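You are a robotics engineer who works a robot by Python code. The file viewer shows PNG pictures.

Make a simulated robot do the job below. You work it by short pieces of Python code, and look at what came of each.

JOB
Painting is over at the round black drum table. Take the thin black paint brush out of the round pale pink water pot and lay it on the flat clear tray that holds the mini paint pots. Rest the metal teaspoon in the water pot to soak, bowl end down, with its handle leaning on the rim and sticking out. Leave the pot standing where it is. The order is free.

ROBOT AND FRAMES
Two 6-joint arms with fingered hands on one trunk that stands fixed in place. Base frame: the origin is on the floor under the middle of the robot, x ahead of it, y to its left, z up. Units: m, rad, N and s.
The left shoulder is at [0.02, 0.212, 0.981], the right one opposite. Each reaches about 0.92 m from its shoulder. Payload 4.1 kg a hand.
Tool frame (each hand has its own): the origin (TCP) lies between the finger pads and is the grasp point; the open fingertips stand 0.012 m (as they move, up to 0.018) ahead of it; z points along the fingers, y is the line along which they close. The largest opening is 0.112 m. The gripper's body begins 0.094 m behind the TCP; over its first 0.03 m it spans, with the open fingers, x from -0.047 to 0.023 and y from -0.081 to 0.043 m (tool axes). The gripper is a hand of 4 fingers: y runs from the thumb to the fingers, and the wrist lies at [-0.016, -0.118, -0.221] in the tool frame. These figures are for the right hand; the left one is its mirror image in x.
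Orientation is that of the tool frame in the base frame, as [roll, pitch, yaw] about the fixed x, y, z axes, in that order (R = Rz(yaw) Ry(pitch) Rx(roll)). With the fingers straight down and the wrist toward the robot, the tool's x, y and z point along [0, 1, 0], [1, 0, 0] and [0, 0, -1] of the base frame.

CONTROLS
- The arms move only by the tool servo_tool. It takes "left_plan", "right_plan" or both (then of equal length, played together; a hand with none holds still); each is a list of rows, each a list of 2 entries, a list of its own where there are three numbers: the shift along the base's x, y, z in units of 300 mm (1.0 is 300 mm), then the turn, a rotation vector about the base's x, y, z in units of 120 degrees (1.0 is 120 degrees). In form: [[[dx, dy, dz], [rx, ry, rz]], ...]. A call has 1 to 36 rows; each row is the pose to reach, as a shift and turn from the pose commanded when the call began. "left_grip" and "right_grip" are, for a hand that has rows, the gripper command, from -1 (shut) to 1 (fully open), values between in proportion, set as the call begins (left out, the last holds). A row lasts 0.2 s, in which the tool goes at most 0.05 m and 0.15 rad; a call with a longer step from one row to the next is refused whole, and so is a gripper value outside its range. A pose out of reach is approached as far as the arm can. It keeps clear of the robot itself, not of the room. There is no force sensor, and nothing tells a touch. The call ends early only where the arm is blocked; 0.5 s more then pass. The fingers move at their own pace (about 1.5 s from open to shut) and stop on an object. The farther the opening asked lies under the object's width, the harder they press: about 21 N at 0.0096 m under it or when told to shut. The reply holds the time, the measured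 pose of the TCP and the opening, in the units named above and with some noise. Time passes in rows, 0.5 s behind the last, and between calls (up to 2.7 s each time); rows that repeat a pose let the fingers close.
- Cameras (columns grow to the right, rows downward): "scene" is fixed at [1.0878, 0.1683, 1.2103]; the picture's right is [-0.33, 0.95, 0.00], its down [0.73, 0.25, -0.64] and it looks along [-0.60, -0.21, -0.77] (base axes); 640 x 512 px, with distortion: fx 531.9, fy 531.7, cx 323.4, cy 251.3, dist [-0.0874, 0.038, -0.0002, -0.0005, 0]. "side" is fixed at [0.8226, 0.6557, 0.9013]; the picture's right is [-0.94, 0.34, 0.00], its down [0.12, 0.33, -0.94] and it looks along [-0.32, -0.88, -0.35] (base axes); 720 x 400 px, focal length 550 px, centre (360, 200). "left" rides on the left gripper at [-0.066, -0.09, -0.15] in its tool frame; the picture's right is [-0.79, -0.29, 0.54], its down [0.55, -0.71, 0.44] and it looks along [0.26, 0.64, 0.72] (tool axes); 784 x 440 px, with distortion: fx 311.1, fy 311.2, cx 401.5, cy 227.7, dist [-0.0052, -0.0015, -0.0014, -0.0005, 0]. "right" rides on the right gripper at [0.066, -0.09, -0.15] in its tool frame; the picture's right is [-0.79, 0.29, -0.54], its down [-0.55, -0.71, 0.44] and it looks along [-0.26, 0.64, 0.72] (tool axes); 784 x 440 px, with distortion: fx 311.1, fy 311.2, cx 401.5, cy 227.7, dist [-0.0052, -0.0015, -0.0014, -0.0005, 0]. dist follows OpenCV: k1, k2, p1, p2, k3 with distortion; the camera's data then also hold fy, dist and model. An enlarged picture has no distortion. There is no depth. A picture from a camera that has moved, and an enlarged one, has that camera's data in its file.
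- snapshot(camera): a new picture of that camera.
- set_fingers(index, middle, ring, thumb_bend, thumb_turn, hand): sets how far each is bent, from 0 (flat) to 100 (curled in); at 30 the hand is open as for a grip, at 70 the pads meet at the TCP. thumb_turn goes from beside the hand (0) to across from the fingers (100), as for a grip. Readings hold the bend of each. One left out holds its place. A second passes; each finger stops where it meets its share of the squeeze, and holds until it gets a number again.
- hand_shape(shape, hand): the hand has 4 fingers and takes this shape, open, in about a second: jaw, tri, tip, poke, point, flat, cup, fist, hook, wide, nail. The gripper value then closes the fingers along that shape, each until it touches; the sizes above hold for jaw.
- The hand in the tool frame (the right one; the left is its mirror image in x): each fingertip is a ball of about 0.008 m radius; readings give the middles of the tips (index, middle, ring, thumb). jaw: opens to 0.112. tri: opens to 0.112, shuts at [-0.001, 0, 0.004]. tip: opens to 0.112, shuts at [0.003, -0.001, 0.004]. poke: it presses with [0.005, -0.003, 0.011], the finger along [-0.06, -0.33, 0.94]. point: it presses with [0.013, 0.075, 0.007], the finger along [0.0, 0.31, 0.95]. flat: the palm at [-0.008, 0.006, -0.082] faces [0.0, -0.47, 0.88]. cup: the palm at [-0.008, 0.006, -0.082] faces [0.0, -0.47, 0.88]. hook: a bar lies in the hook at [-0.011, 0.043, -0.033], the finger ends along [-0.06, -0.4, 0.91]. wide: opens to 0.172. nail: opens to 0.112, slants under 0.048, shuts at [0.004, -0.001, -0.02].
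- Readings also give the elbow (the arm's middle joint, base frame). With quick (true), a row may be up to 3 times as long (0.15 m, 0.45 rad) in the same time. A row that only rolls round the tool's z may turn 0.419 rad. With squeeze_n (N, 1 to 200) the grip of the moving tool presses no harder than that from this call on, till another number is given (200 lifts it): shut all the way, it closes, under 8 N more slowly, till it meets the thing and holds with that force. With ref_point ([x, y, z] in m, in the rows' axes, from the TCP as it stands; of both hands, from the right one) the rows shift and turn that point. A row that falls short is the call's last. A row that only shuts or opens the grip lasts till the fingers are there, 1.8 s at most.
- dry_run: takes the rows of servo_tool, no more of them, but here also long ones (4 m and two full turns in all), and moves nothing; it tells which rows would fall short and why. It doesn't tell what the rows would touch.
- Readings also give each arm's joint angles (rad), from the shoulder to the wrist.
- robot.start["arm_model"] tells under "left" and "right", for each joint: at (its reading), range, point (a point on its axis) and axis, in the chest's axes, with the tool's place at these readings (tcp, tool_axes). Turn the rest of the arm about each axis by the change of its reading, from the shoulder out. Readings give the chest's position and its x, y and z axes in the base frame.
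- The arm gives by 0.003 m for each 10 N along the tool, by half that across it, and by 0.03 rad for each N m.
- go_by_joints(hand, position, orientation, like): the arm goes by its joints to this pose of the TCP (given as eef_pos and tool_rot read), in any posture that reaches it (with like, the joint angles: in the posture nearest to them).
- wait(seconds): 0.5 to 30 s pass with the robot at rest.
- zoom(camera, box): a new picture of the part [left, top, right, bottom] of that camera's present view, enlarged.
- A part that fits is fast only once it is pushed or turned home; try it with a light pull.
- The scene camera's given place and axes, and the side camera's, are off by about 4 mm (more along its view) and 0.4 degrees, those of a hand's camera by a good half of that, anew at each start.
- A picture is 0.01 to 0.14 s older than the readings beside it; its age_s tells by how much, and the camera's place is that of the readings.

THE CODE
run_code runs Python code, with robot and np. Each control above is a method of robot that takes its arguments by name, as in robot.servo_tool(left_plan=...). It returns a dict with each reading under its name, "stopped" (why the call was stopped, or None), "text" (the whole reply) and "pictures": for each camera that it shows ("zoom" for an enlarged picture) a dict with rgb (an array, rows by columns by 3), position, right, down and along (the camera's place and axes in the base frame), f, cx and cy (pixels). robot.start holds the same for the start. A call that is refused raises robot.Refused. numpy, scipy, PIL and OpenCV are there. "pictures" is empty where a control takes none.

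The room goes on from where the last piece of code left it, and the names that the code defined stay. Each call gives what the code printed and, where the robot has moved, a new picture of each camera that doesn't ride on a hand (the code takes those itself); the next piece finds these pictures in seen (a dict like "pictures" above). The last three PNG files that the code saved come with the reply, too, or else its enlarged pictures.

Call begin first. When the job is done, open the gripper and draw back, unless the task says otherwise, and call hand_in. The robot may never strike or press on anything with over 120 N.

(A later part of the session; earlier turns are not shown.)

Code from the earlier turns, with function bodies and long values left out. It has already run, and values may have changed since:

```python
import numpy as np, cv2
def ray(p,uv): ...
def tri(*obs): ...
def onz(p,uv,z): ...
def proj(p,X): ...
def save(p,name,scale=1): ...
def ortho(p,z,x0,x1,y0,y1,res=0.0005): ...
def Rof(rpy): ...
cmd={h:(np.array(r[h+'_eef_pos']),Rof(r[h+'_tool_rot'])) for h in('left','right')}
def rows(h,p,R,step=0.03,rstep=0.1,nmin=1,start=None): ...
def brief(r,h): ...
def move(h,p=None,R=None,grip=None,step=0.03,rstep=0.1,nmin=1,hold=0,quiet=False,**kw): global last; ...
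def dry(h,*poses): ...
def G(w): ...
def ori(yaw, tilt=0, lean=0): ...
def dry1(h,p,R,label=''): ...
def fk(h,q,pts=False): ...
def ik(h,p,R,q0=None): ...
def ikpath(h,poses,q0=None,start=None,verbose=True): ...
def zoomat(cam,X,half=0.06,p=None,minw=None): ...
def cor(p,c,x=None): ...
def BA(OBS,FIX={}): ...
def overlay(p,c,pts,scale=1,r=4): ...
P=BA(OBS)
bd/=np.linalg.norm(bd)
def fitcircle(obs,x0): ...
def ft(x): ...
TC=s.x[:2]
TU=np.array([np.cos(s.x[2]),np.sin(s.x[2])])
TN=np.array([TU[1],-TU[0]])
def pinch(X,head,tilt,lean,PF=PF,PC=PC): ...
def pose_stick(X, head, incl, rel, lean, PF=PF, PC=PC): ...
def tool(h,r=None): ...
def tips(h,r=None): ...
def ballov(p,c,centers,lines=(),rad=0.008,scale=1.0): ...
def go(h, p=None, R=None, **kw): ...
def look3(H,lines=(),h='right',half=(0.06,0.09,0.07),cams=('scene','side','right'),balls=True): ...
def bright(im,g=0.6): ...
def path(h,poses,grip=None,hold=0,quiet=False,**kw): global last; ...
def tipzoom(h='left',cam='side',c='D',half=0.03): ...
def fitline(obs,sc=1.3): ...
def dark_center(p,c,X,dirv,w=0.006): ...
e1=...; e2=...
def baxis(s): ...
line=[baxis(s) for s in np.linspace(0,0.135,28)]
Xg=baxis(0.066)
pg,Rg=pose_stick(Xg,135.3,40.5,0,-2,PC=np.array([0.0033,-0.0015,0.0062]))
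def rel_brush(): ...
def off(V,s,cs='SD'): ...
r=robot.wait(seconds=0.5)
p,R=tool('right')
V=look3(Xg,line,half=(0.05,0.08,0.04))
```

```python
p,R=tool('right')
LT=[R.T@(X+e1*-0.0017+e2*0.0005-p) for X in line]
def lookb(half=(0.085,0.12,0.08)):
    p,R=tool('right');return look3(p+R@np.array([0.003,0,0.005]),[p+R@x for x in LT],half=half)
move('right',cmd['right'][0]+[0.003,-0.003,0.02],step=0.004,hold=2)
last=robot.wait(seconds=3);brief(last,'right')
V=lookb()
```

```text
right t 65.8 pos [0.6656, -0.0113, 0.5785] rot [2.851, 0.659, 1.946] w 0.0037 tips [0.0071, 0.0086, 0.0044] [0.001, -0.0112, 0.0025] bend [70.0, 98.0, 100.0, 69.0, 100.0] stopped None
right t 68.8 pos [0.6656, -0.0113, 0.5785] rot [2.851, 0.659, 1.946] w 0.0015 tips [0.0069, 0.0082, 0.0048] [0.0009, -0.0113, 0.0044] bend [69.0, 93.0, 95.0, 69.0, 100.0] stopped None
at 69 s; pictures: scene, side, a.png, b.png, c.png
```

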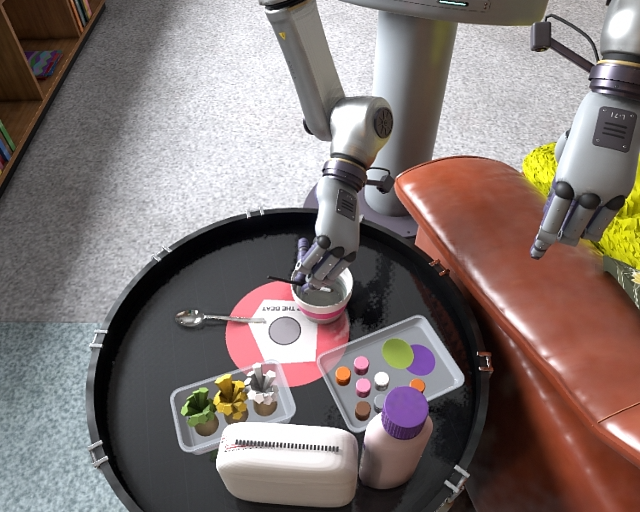

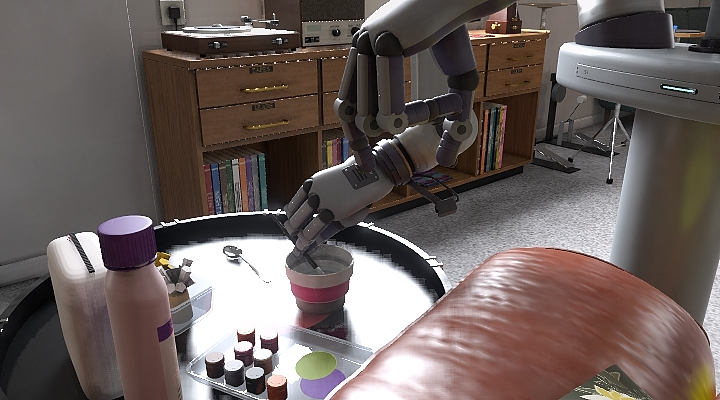

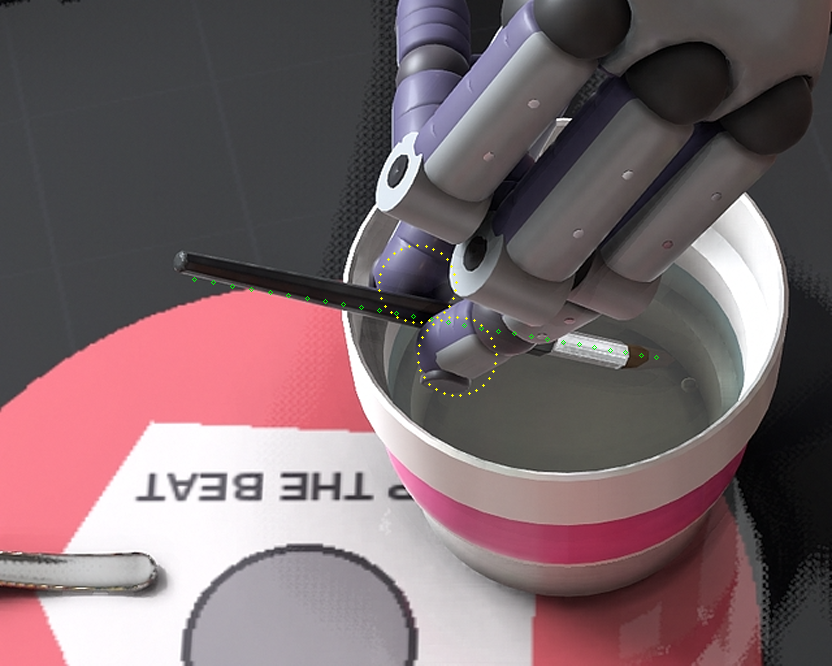

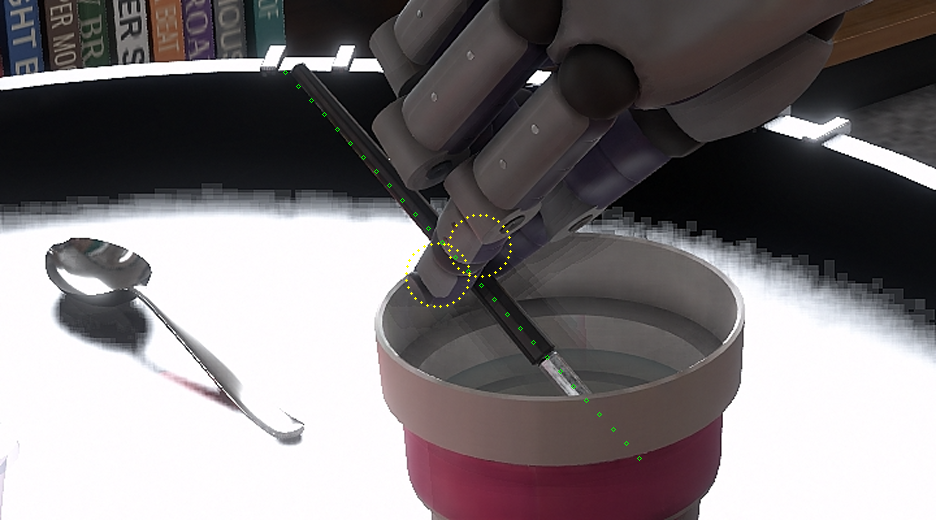

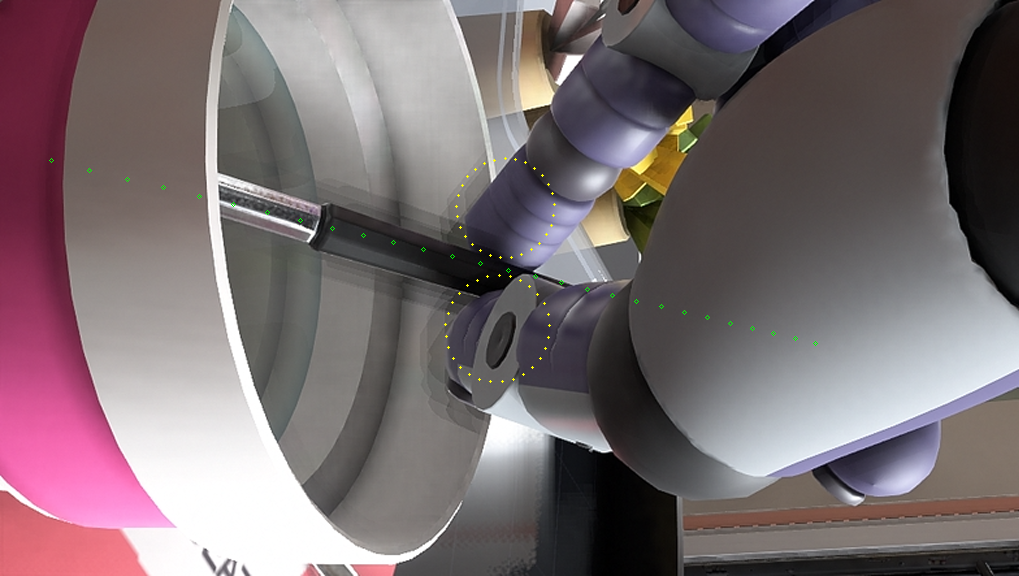

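```python
move('right',cmd['right'][0]+[0,0,0.045],step=0.006,hold=2)
V1=lookb()
last=robot.wait(seconds=5);brief(last,'right')
V=lookb()
for c in 'SDR':print(c,np.abs(np.asarray(V[c]['rgb']).astype(float)-np.asarray(V1[c]['rgb'])).mean())
```

```text
right t 71.0 pos [0.6662, -0.0119, 0.6238] rot [2.851, 0.659, 1.946] w 0.0015 tips [0.0069, 0.0082, 0.0048] [0.0009, -0.0113, 0.0044] bend [69.0, 93.0, 95.0, 69.0, 100.0] stopped None
right t 76.0 pos [0.6661, -0.0119, 0.6238] rot [2.851, 0.659, 1.946] w 0.0015 tips [0.0069, 0.0082, 0.0048] [0.0009, -0.0113, 0.0044] bend [69.0, 92.0, 95.0, 69.0, 100.0] stopped None
S 1.7260996500651042
D 1.7037083333333334
R 18.94860432886473
at 76 s; pictures: scene, side, a.png, b.png, c.png
```

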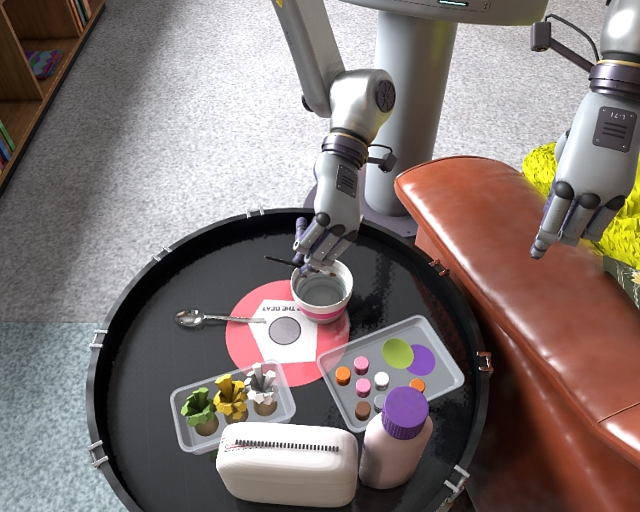

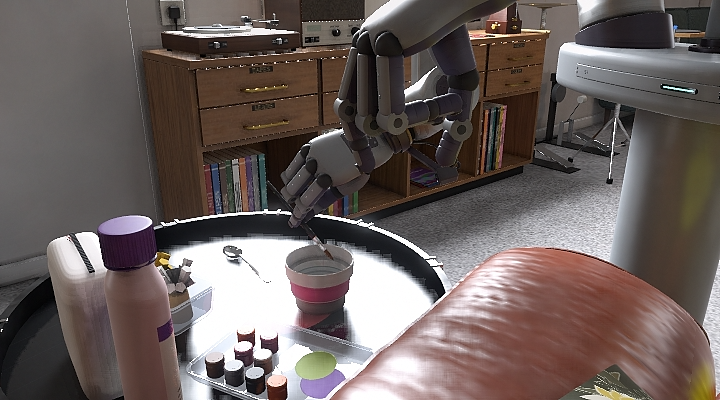

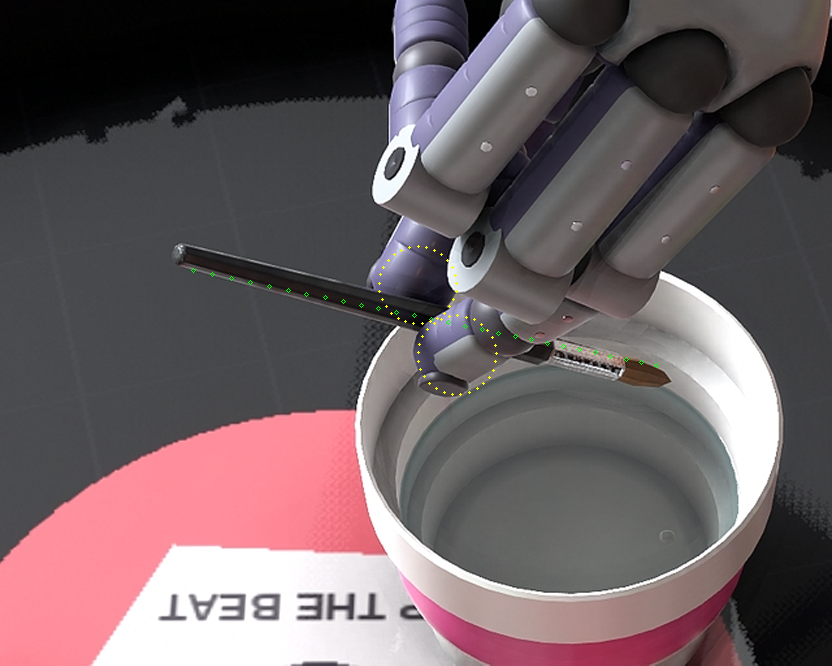

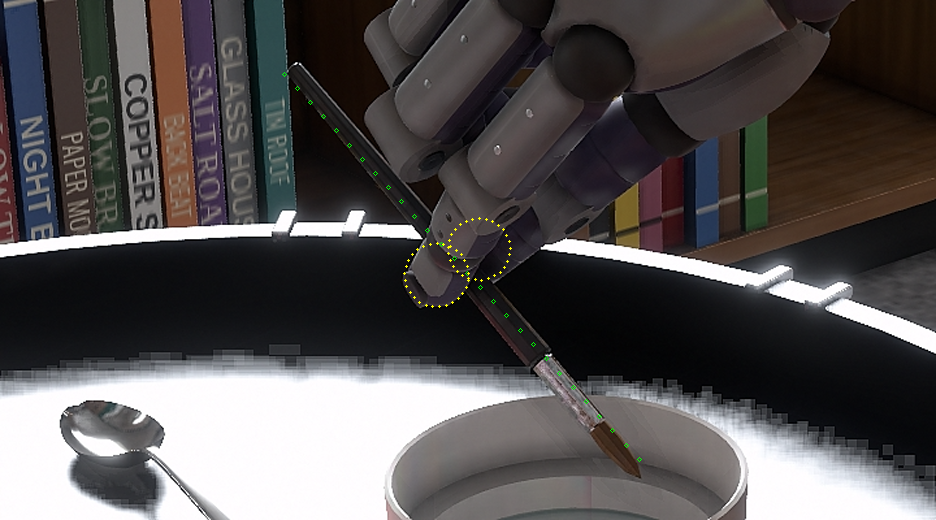

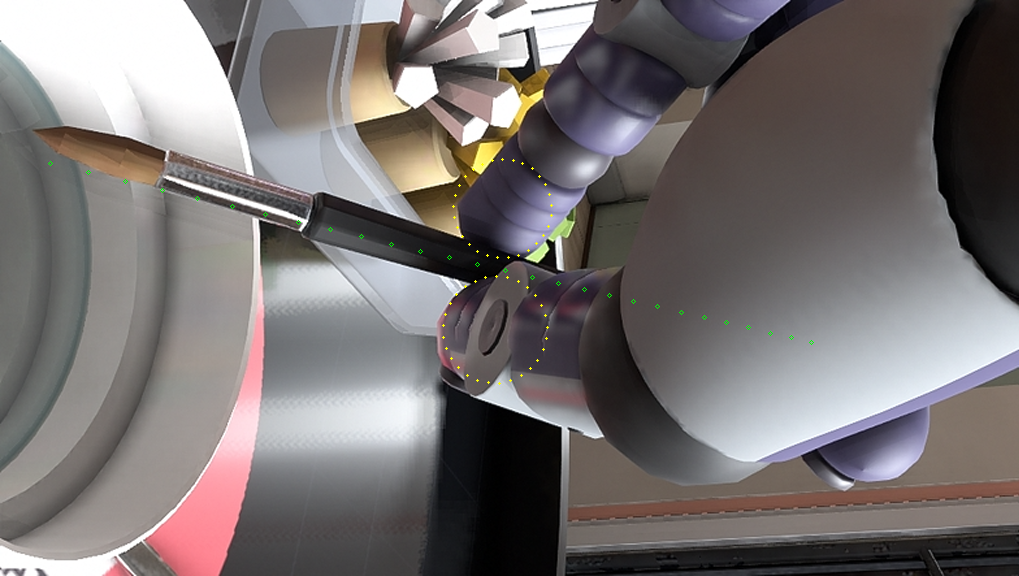

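```python
def tv(V,sc=1.3,**o): return tri(*[(cor(V[c],c),(np.array(uv)+0.5)/sc-0.5) for c,uv in o.items()])
p,R=tool('right')
tp,e=tv(V,S=(670,381),D=(640,477),R=(33,131));print('tip',tp,e)
tt,e=tv(V,S=(178,253),D=(295,68));print('top',tt,e)
TIPt=R.T@(tp-p);TOPt=R.T@(tt-p);print(TIPt,TOPt,np.linalg.norm(tp-tt))
d=(tp-tt)/np.linalg.norm(tp-tt);print('heading',np.degrees(np.arctan2(d[1],d[0])),'incl',np.degrees(np.arcsin(-d[2])))
T=np.array(last['right_fingertips'])[[0,3]];C=T.mean(0)
dt=(TIPt-TOPt)/np.linalg.norm(TIPt-TOPt);sC=(C-TOPt)@dt;Cb=TOPt+dt*sC;print('s at pinch',sC,'offset',Cb-C)
yb=(T[0]-T[1]);yb-=dt*(yb@dt);yb/=np.linalg.norm(yb);PFb=np.stack([dt,yb,np.cross(dt,yb)],1);print(PFb)
def tray(u,n,z): return np.r_[TC+TU*u+TN*n,z]
for head in(127,):
  for incl in(0,4):
    for lean in(0,4,8,12):
        print(head,incl,lean)
        a=pose_stick(tray(0.004,-0.036,0.60),head,incl,0,lean,PFb,Cb);b=pose_stick(tray(0.004,-0.036,0.510),head,incl,0,lean,PFb,Cb)
        ikpath('right',[a,b])
```

```text
tip [0.6305 0.0284 0.5697] [0.0005, 0.0004, 0.0004]
top [ 0.6979 -0.052   0.6605] [0.0002, 0.0002]
[ 0.0731 -0.021   0.0061] [-0.0612  0.014   0.0052] 0.13879481406190194
heading 129.99760136949288 incl 40.89414153902697
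s at pinch 0.0669169352423137 offset [-0.0003 -0.0013  0.001 ]
[[ 0.9676  0.2522 -0.0113]
 [-0.2523  0.9675 -0.017 ]
 [ 0.0066  0.0193  0.9998]]
127 0 0
   right [0.699 0.118 0.606] q [-0.34  1.63  0.93 -1.47  0.23  1.25] err 0.0000 worst 0.0000 maxstep 0.63
   right [0.699 0.118 0.516] q [-0.32  1.93  0.52 -1.16  0.24  0.91] err 0.0074 worst 0.0074 maxstep 0.26
127 0 4
   right [0.699 0.118 0.606] q [-0.26  1.6   1.01 -2.16  0.19  1.87] err 0.0000 worst 0.0000 maxstep 0.28
   right [0.699 0.118 0.516] q [-0.25  1.9   0.63 -1.74  0.15  1.44] err 0.0000 worst 0.0000 maxstep 0.39
127 0 8
   right [0.699 0.118 0.606] q [-0.21  1.59  1.01 -2.63  0.18  2.31] err 0.0000 worst 0.0000 maxstep 0.18
   right [0.699 0.118 0.516] q [-0.16  1.88  0.64 -2.53  0.1   2.17] err 0.0000 worst 0.0000 maxstep 0.21
127 0 12
   right [0.698 0.117 0.606] q [-0.19  1.59  1.01 -2.86  0.22  2.53] err 0.0041 worst 0.0041 maxstep 0.15
   right [0.698 0.117 0.516] q [-0.14  1.89  0.59 -2.86  0.1   2.49] err 0.0053 worst 0.0059 maxstep 0.26
127 4 0
   right [0.699 0.119 0.606] q [-0.34  1.63  0.96 -1.7   0.28  1.43] err 0.0000 worst 0.0000 maxstep 0.50
   right [0.699 0.119 0.516] q [-0.34  1.96  0.49 -1.27  0.28  0.98] err 0.0046 worst 0.0046 maxstep 0.34
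127 4 4
   right [0.699 0.118 0.606] q [-0.28  1.6   1.03 -2.2   0.26  1.88] err 0.0000 worst 0.0000 maxstep 0.23
   right [0.699 0.118 0.516] q [-0.25  1.89  0.66 -1.97  0.21  1.62] err 0.0000 worst 0.0000 maxstep 0.23
127 4 8
   right [0.699 0.118 0.606] q [-0.23  1.59  1.05 -2.57  0.27  2.22] err 0.0000 worst 0.0000 maxstep 0.16
   right [0.699 0.118 0.516] q [-0.18  1.87  0.69 -2.52  0.19  2.13] err 0.0000 worst 0.0000 maxstep 0.21
127 4 12
   right [0.698 0.118 0.606] q [-0.2   1.59  1.05 -2.86  0.3   2.49] err 0.0000 worst 0.0000 maxstep 0.16
   right [0.698 0.118 0.516] q [-0.15  1.87  0.68 -2.86  0.2   2.45] err 0.0019 worst 0.0019 maxstep 0.23
at 76 s; pictures: none, as the robot has not moved
```

```python
HP,IP,LP=125.5,5,6
Xp=tray(0.003,-0.0345,0.5095)
def bp(X,head=HP,incl=IP,lean=LP): return pose_stick(X,head,incl,0,lean,PFb,Cb)
w1=(cmd['right'][0]+[0,0,0.012],cmd['right'][1])
w2=bp(np.array([0.672,0.04,0.62]),128,20,2)
w3=bp(Xp+[0,0,0.08]);w4=bp(Xp+[0,0,0.035]);w5=bp(Xp)
ikpath('right',[w1,w2,w3,w4,w5])
dry('right',w1,w2,w3,w4,w5)
move('right',*w1,step=0.006)
move('right',*w2,step=0.008,rstep=0.04)
move('right',*w3,step=0.008,rstep=0.035)
move('right',*w4,step=0.006,hold=2)
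LT=[TOPt+dt*s for s in np.linspace(0,0.139,15)]
def lookb(half=(0.11,0.16,0.13),cams=('scene','side','left')):
    p,R=tool('right');return look3(p+R@Cb,[p+R@x for x in LT],half=half,cams=cams)
V=lookb()
```

```text
right [ 0.664 -0.012  0.637] q [-0.19  1.43  1.61 -2.7   1.04  1.94] err 0.0000 worst 0.0000 maxstep 0.02
   right [0.674 0.039 0.627] q [-0.23  1.42  1.42 -2.52  0.6   2.01] err 0.0000 worst 0.0000 maxstep 0.15
   right [0.7   0.119 0.596] q [-0.26  1.63  1.01 -2.35  0.29  2.03] err 0.0000 worst 0.0000 maxstep 0.23
   right [0.7   0.119 0.551] q [-0.24  1.76  0.85 -2.34  0.27  2.  ] err 0.0000 worst 0.0000 maxstep 0.09
   right [0.7   0.119 0.516] q [-0.23  1.89  0.67 -2.21  0.23  1.86] err 0.0000 worst 0.0000 maxstep 0.10
every row is in reach
right fingertips at the last pose, as now bent (base frame): [[0.706, 0.129, 0.511], [0.683, 0.102, 0.551], [0.683, 0.086, 0.56], [0.69, 0.116, 0.51]]
right t 76.9 pos [0.6655, -0.0113, 0.6361] rot [2.849, 0.658, 1.944] w 0.0015 tips [0.0069, 0.0082, 0.0048] [0.0009, -0.0113, 0.0044] bend [69.0, 92.0, 95.0, 69.0, 100.0] stopped None
right t 79.2 pos [0.6759, 0.0404, 0.6272] rot [2.998, 0.311, 1.97] w 0.0015 tips [0.0069, 0.0082, 0.0048] [0.0009, -0.0113, 0.0044] bend [69.0, 92.0, 95.0, 69.0, 100.0] stopped None
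right t 82.0 pos [0.7008, 0.1194, 0.5952] rot [3.004, 0.046, 1.941] w 0.0015 tips [0.0069, 0.0082, 0.0048] [0.0009, -0.0113, 0.0044] bend [69.0, 92.0, 95.0, 69.0, 100.0] stopped None
right t 84.1 pos [0.7008, 0.12, 0.5499] rot [3.004, 0.046, 1.941] w 0.0015 tips [0.0069, 0.0082, 0.0048] [0.0009, -0.0113, 0.0044] bend [69.0, 92.0, 95.0, 69.0, 100.0] stopped None
at 84 s; pictures: scene, side, a.png, b.png, c.png
```

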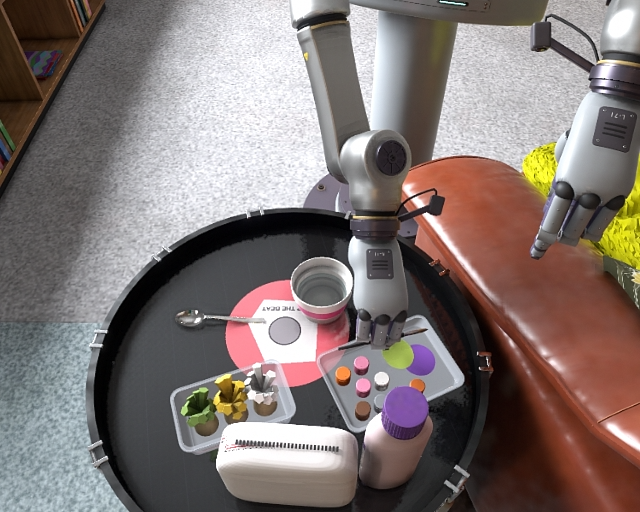

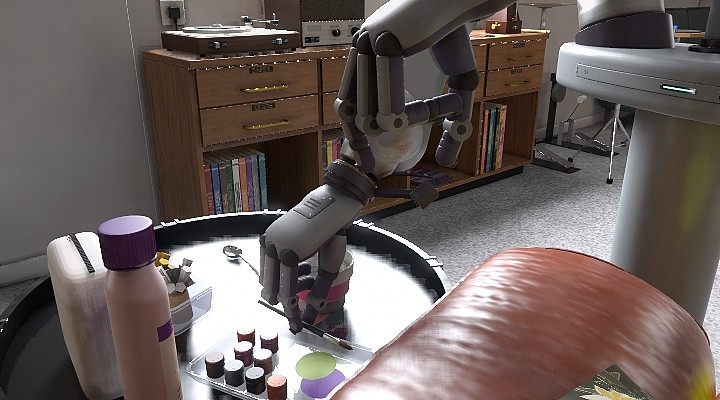

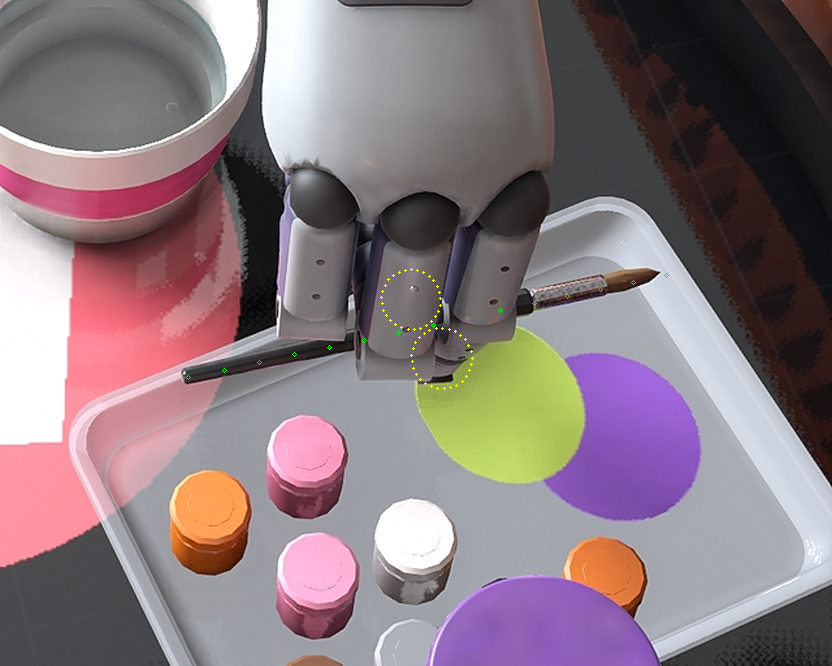

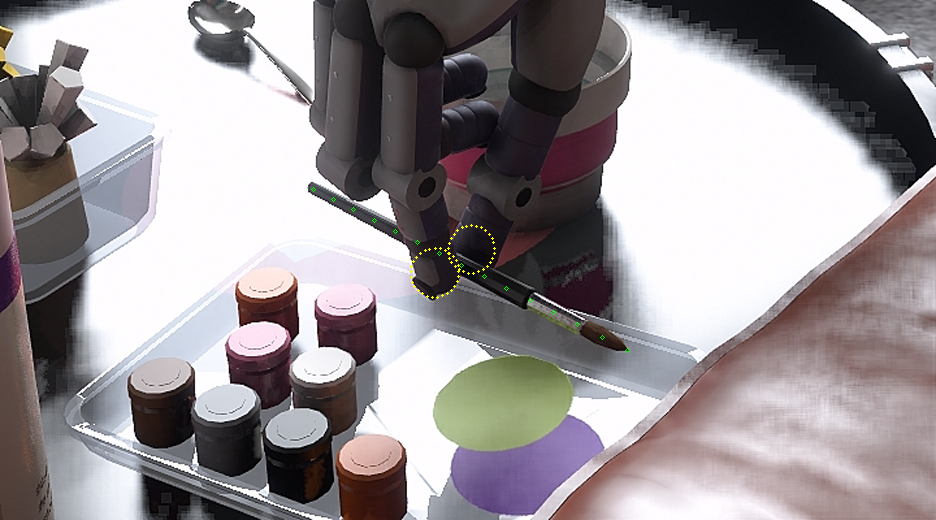

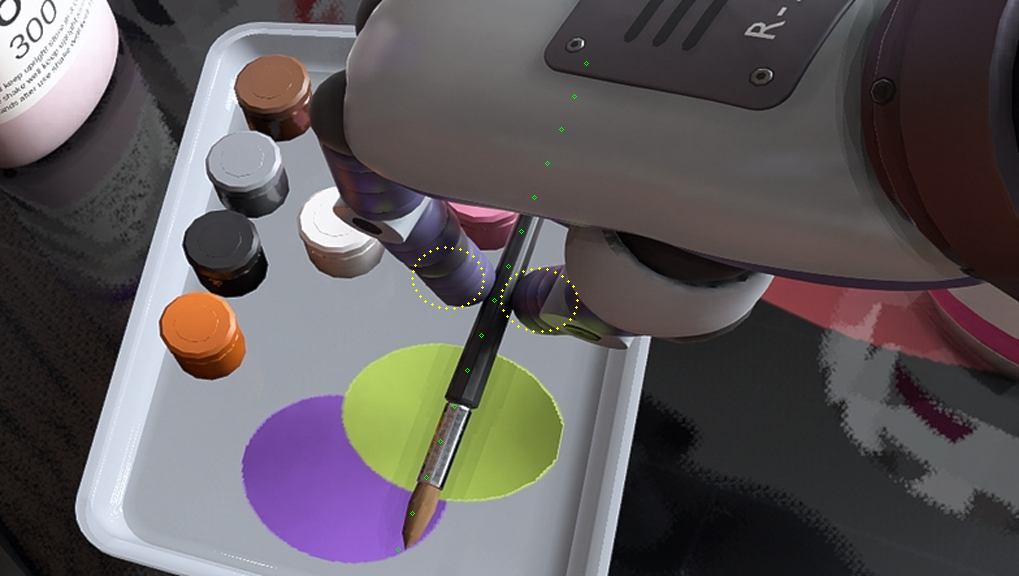

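```python
go('right',*bp(Xp+[0,0,0.012]),step=0.005,hold=1)
go('right',*bp(Xp+[0,0,0.001]),step=0.003,hold=2)
p,R=tool('right')
def tco(X): return np.array([(X[:2]-TC)@TU,(X[:2]-TC)@TN,X[2]])
print('top',tco(p+R@TOPt),'tip',tco(p+R@TIPt),[tco(t) for t in tips('right')[[0,3]]])
V=lookb(cams=('scene','side','right'))
```

```text
right t 85.5 pos [0.7009, 0.1169, 0.5289] rot [3.004, 0.046, 1.941] w 0.0015 tips [0.0069, 0.0082, 0.0048] [0.0009, -0.0113, 0.0044] bend [69.0, 92.0, 95.0, 69.0, 100.0] stopped None
right t 87.0 pos [0.7019, 0.1194, 0.5195] rot [2.999, 0.043, 1.932] w 0.0017 tips [0.0069, 0.0082, 0.0048] [0.0007, -0.0115, 0.0032] bend [69.0, 92.0, 95.0, 69.0, 100.0] stopped None
top [-0.0634 -0.0426  0.519 ] tip [ 0.0734 -0.0221  0.5073] [array([ 0.0015, -0.0214,  0.5156]), array([ 0.0035, -0.042 ,  0.5147])]
at 87 s; pictures: scene, side, a.png, b.png, c.png
```

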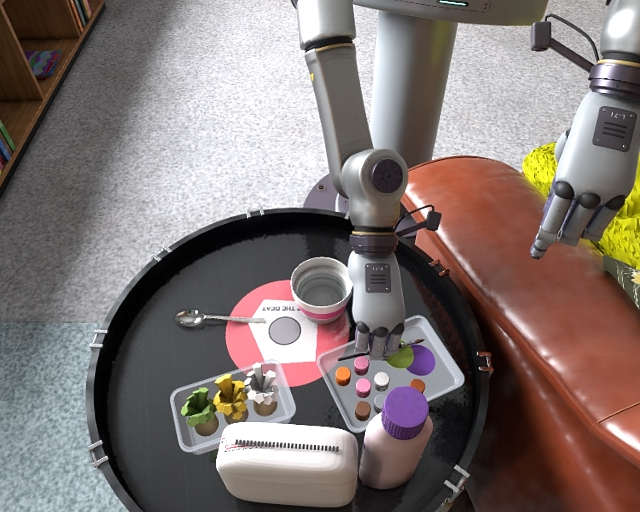

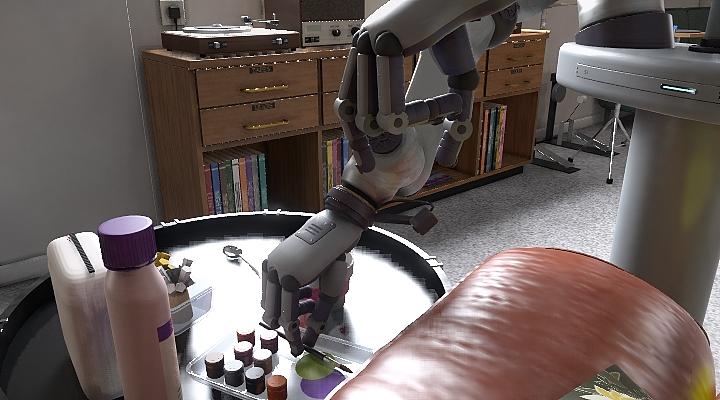

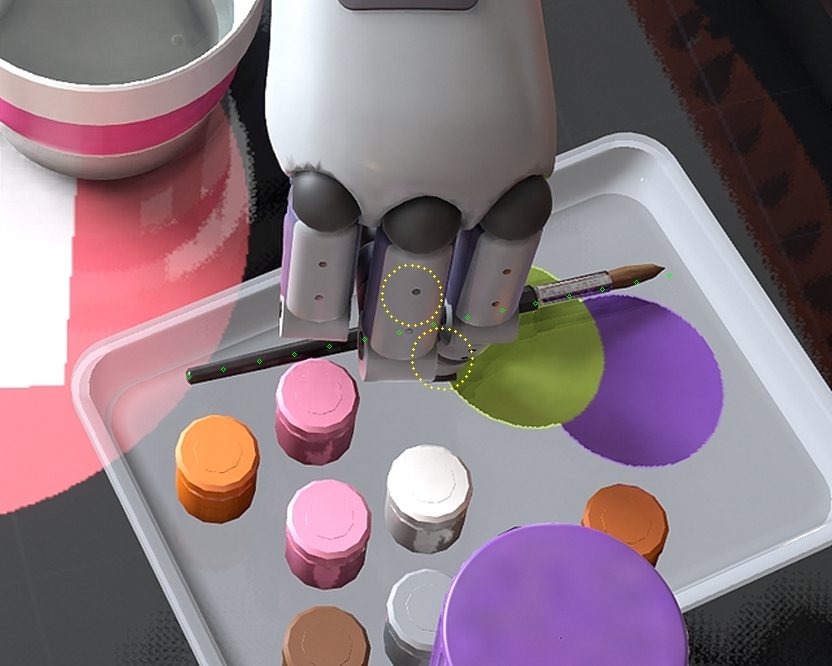

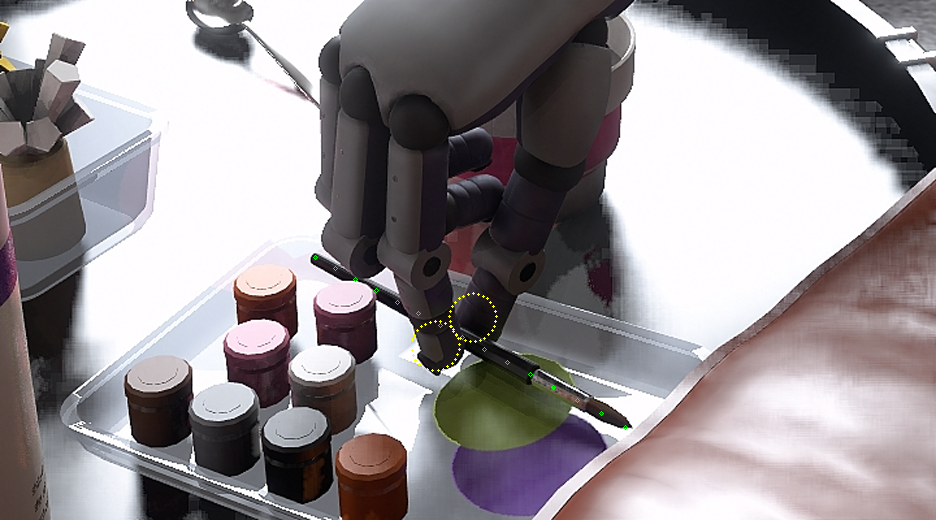

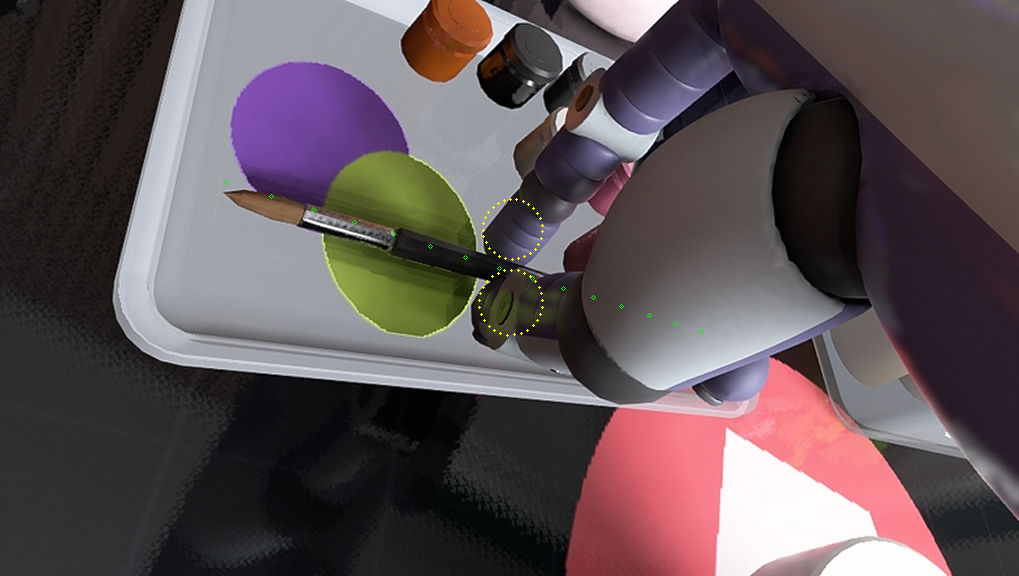

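```python
p,R=tool('right');cmd['right']=(p,R)
move('right',p+np.r_[TN*-0.0025,-0.004],R,nmin=3,hold=2)
p,R=tool('right');print('top',tco(p+R@TOPt),'tip',tco(p+R@TIPt),[tco(t) for t in tips('right')[[0,3]]])
if tips('right')[3][2]>0.5115:
    move('right',cmd['right'][0]+[0,0,0.5100-tips('right')[3][2]],nmin=2,hold=2)
    p,R=tool('right');print('top',tco(p+R@TOPt),'tip',tco(p+R@TIPt),[tco(t) for t in tips('right')[[0,3]]])
move('right',grip=G(0.012),hold=5)
move('right',cmd['right'][0]+[0,0,0.02],step=0.005)
move('right',cmd['right'][0]+[0,0,0.07],step=0.015,hold=1)
V=look3(tray(0,-0.02,0.505),half=(0.11,0.14,0.16),cams=('scene','side','right'),balls=False)
```

```text
right t 88.1 pos [0.6991, 0.1181, 0.5181] rot [2.997, 0.044, 1.932] w 0.0015 tips [0.0071, 0.0093, 0.005] [0.0007, -0.0097, 0.003] bend [68.0, 92.0, 95.0, 69.0, 100.0] stopped None
top [-0.0624 -0.0455  0.5177] tip [ 0.0744 -0.025   0.5058] [array([ 0.0023, -0.0232,  0.5142]), array([ 0.0038, -0.0433,  0.5137])]
right t 89.0 pos [0.6995, 0.1178, 0.5181] rot [2.999, 0.043, 1.932] w 0.002 tips [0.0071, 0.0093, 0.005] [0.002, -0.0098, 0.0032] bend [68.0, 92.0, 95.0, 69.0, 100.0] stopped None
top [-0.0629 -0.0455  0.5176] tip [ 0.0739 -0.0249  0.5059] [array([ 0.0018, -0.0231,  0.5142]), array([ 0.0045, -0.0428,  0.5135])]
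right t 91.3 pos [0.7028, 0.118, 0.5182] rot [2.993, 0.044, 1.931] w 0.0111 tips [0.0073, 0.0118, 0.0054] [0.0022, -0.0126, 0.0024] bend [65.0, 92.0, 95.0, 65.0, 100.0] stopped None
right t 92.8 pos [0.698, 0.1168, 0.5287] rot [2.998, 0.047, 1.934] w 0.0115 tips [0.007, 0.0142, 0.0047] [0.0005, -0.0167, 0.004] bend [65.0, 92.0, 94.0, 66.0, 100.0] stopped None
right t 94.5 pos [0.6989, 0.1187, 0.5977] rot [2.998, 0.047, 1.934] w 0.0137 tips [0.008, 0.0131, 0.0037] [0.0003, -0.0161, 0.0045] bend [66.0, 91.0, 94.0, 66.0, 100.0] stopped None
at 95 s; pictures: scene, side, a.png, b.png, c.png
```

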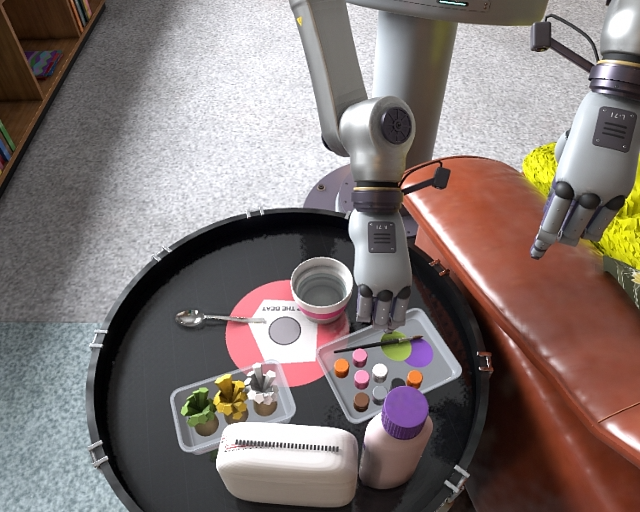

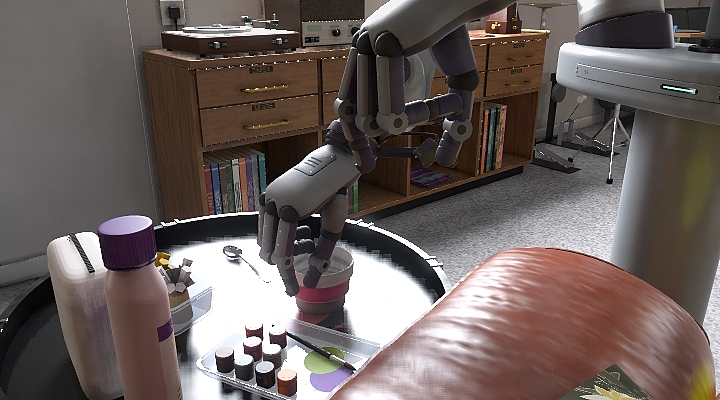

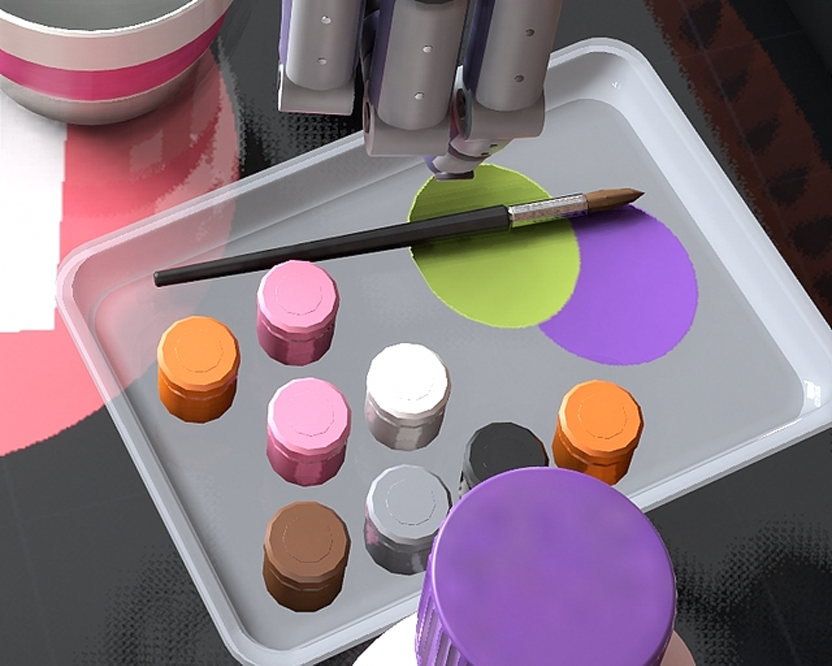

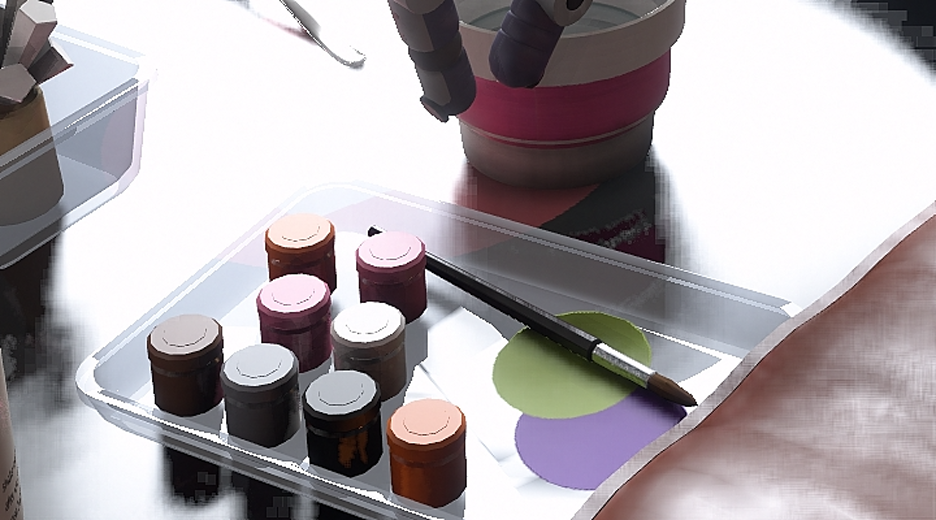

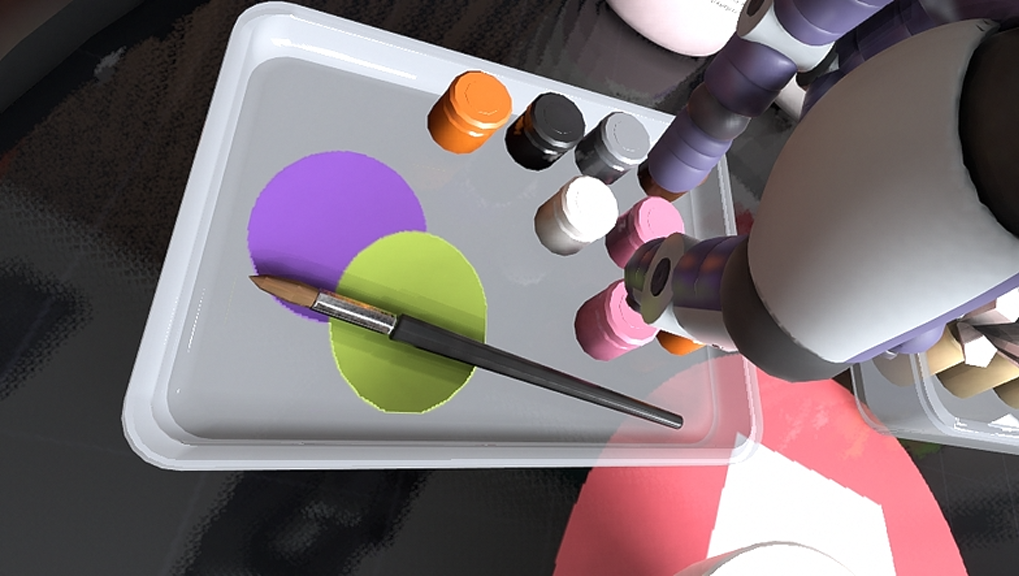

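```python
print('top',tv(V,S=(156,278),D=(373,233),R=(681,423)));print('tip',tv(V,S=(645,194),D=(697,406),R=(249,277)))
o2=tv(V,S=(600,415),D=(427,419),R=(482,96));print('orange2',o2,o2[0]-P['orange2'])
w2=tv(V,S=(407,378),D=(369,322),R=(590,203));print('white',w2,w2[0]-P['white'])
move('right',[0.69,0.06,0.66],ori(110,5,3),step=0.02)
move('right',[0.68,-0.10,0.62],ori(100,5,0),step=0.025,hold=1)
sc=np.array([0.722,-0.13,0.505])
V=look3(sc,[P['sp_end'],P['sp_neck'],P['sp_tip']],half=(0.085,0.085,0.10),balls=False)
```

```text
top (array([0.7201, 0.055 , 0.5046]), [0.0007, 0.0012, 0.0016])
tip (array([0.6496, 0.1752, 0.5048]), [0.0007, 0.0006, 0.0012])
orange2 (array([0.7291, 0.179 , 0.5241]), [0.0002, 0.0008, 0.0009]) [-0.0111 -0.0058  0.0021]
white (array([0.7353, 0.1295, 0.5234]), [0.0002, 0.0008, 0.0008]) [-0.0108 -0.0065  0.0011]
right t 96.0 pos [0.6874, 0.0599, 0.6572] rot [3.088, 0.087, 1.919] w 0.0137 tips [0.008, 0.0131, 0.0037] [0.0003, -0.0161, 0.0045] bend [66.0, 91.0, 94.0, 66.0, 100.0] stopped None
right t 97.8 pos [0.6767, -0.103, 0.6166] rot [3.141, 0.086, 1.75] w 0.0137 tips [0.008, 0.0131, 0.0037] [0.0003, -0.0161, 0.0045] bend [66.0, 91.0, 94.0, 66.0, 100.0] stopped None
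at 98 s; pictures: scene, side, a.png, b.png, c.png
```

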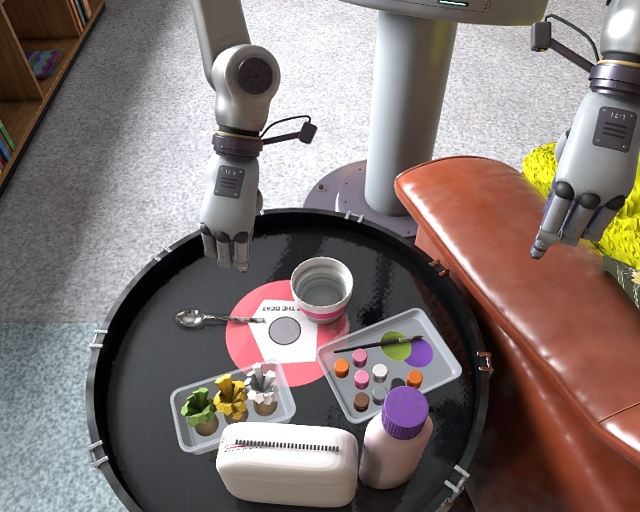

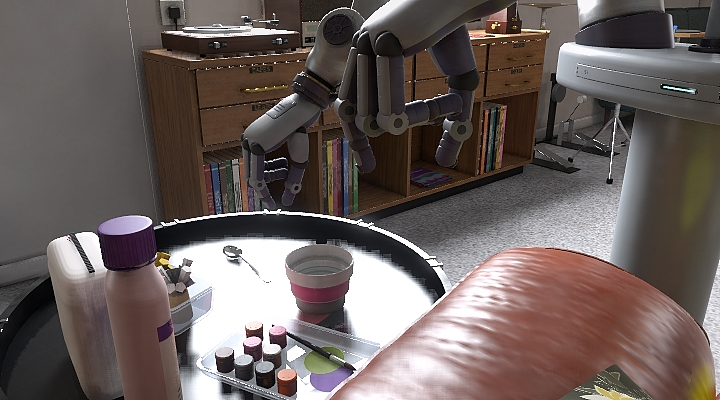

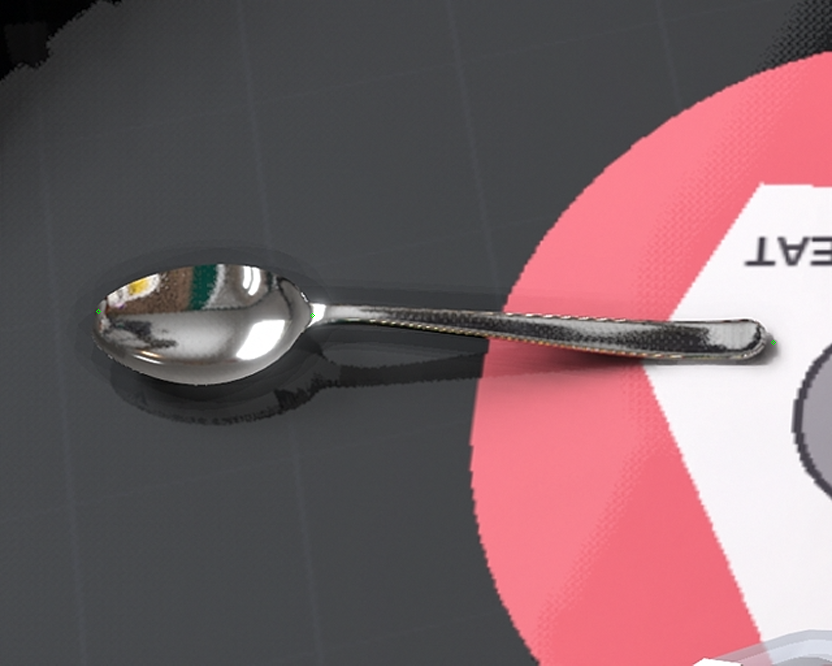

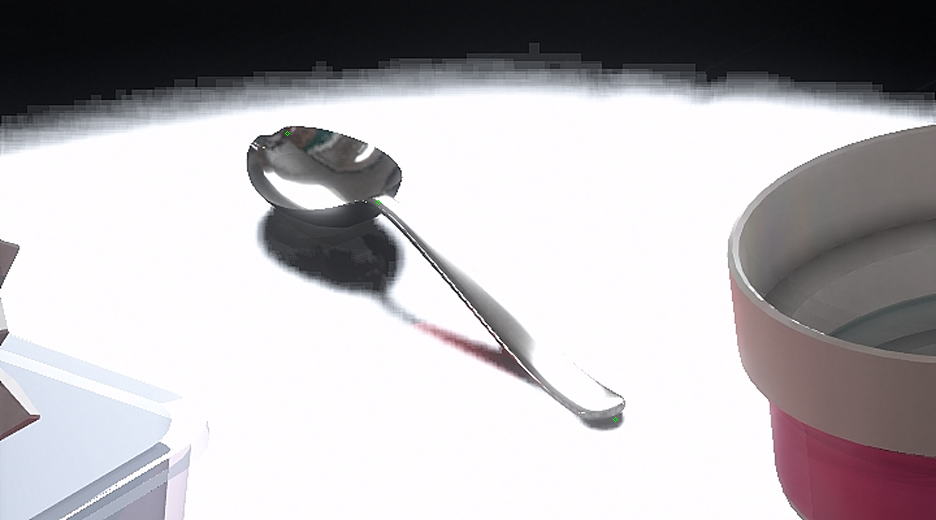

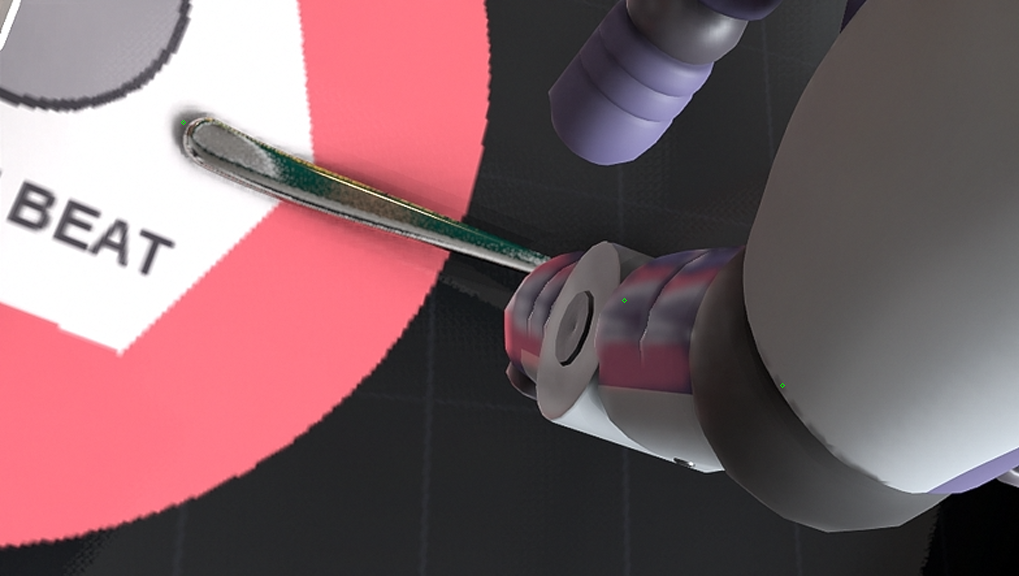

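```python
def edge3d(c1,p1,pts1,c2,p2,pts2,sc=1.3):
    pts2=np.array(pts2,float);t=np.linspace(0,len(pts2)-1,400);dense=np.stack([np.interp(t,range(len(pts2)),pts2[:,i]) for i in(0,1)],1)
    out=[]
    for uv in pts1:
        best=min((tri((cor(p1,c1),(np.array(uv)+.5)/sc-.5),(cor(p2,c2),(w+.5)/sc-.5)) for w in dense[::2]),key=lambda x:x[1][0])
        out.append(best[0])
    return np.array(out)
Se=[(765,345),(750,358),(700,359),(650,356),(600,349),(550,342),(450,331),(350,322),(320,322)]
De=[(580,416),(562,404),(545,388),(520,364),(500,342),(450,283),(400,229),(382,210)]
Ed=edge3d('D',V['D'],De,'S',V['S'],Se)
SE=P['sp_end'];sd=P['sp_tip']-SE;sd[2]=0;sd/=np.linalg.norm(sd);sn=np.array([-sd[1],sd[0],0])
for X in Ed: print('s %.4f lat %.4f z %.4f'%((X-SE)@sd,(X-SE)@sn,X[2]))
print(tv(V,S=(766,338),D=(610,412),R=(186,131)),tv(V,S=(316,312),D=(384,202)),sd,sn)
for uv in[(700,321),(700,359),(650,319),(650,356),(600,316),(600,349)]:
    X=onz(cor(V['S'],'S'),(np.array(uv)+.5)/1.3-.5,0.502);print(uv,'s %.4f lat %.4f'%((X-SE)@sd,(X-SE)@sn))
print('pent1',tv(V,S=(760,184),R=(121,353)))
move('right',grip=G(0.06),hold=2,quiet=True)
last=robot.hand_shape(shape='nail',hand='right');brief(last,'right')
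move('right',grip=G(0.02),hold=8)
```

```text
s 0.0085 lat 0.0030 z 0.4973
s 0.0162 lat 0.0027 z 0.4964
s 0.0224 lat 0.0029 z 0.4973
s 0.0612 lat -0.0114 z 0.4812
s 0.0686 lat -0.0109 z 0.4833
s 0.0701 lat -0.0015 z 0.4992
s 0.0834 lat 0.0022 z 0.5073
s 0.0875 lat 0.0039 z 0.5105
(array([ 0.7007, -0.0656,  0.4995]), [0.0001, 0.0009, 0.0008]) (array([ 0.7311, -0.1533,  0.5084]), [0.0, 0.0]) [ 0.3172 -0.9484  0.    ] [0.9484 0.3172 0.    ]
(700, 321) s 0.0154 lat -0.0031
(700, 359) s 0.0144 lat 0.0061
(650, 319) s 0.0259 lat -0.0034
(650, 356) s 0.0249 lat 0.0056
(600, 316) s 0.0365 lat -0.0040
(600, 349) s 0.0355 lat 0.0041
pent1 (array([ 0.6637, -0.0829,  0.4969]), [0.0003, 0.0003])
right t 100.3 pos [0.6767, -0.1028, 0.6167] rot [-3.14, 0.087, 1.751] w 0.1074 tips [0.0117, 0.0613, 0.0036] [0.0, -0.0631, 0.0027] bend [31.0, 91.0, 94.0, 30.0, 97.0] stopped None
right t 103.9 pos [0.6767, -0.1028, 0.6167] rot [-3.14, 0.087, 1.751] w 0.0199 tips [0.0083, 0.0177, -0.0196] [0.0009, -0.0192, -0.0213] bend [73.0, 91.0, 94.0, 50.0, 100.0] stopped None
at 104 s; pictures: scene, side
```

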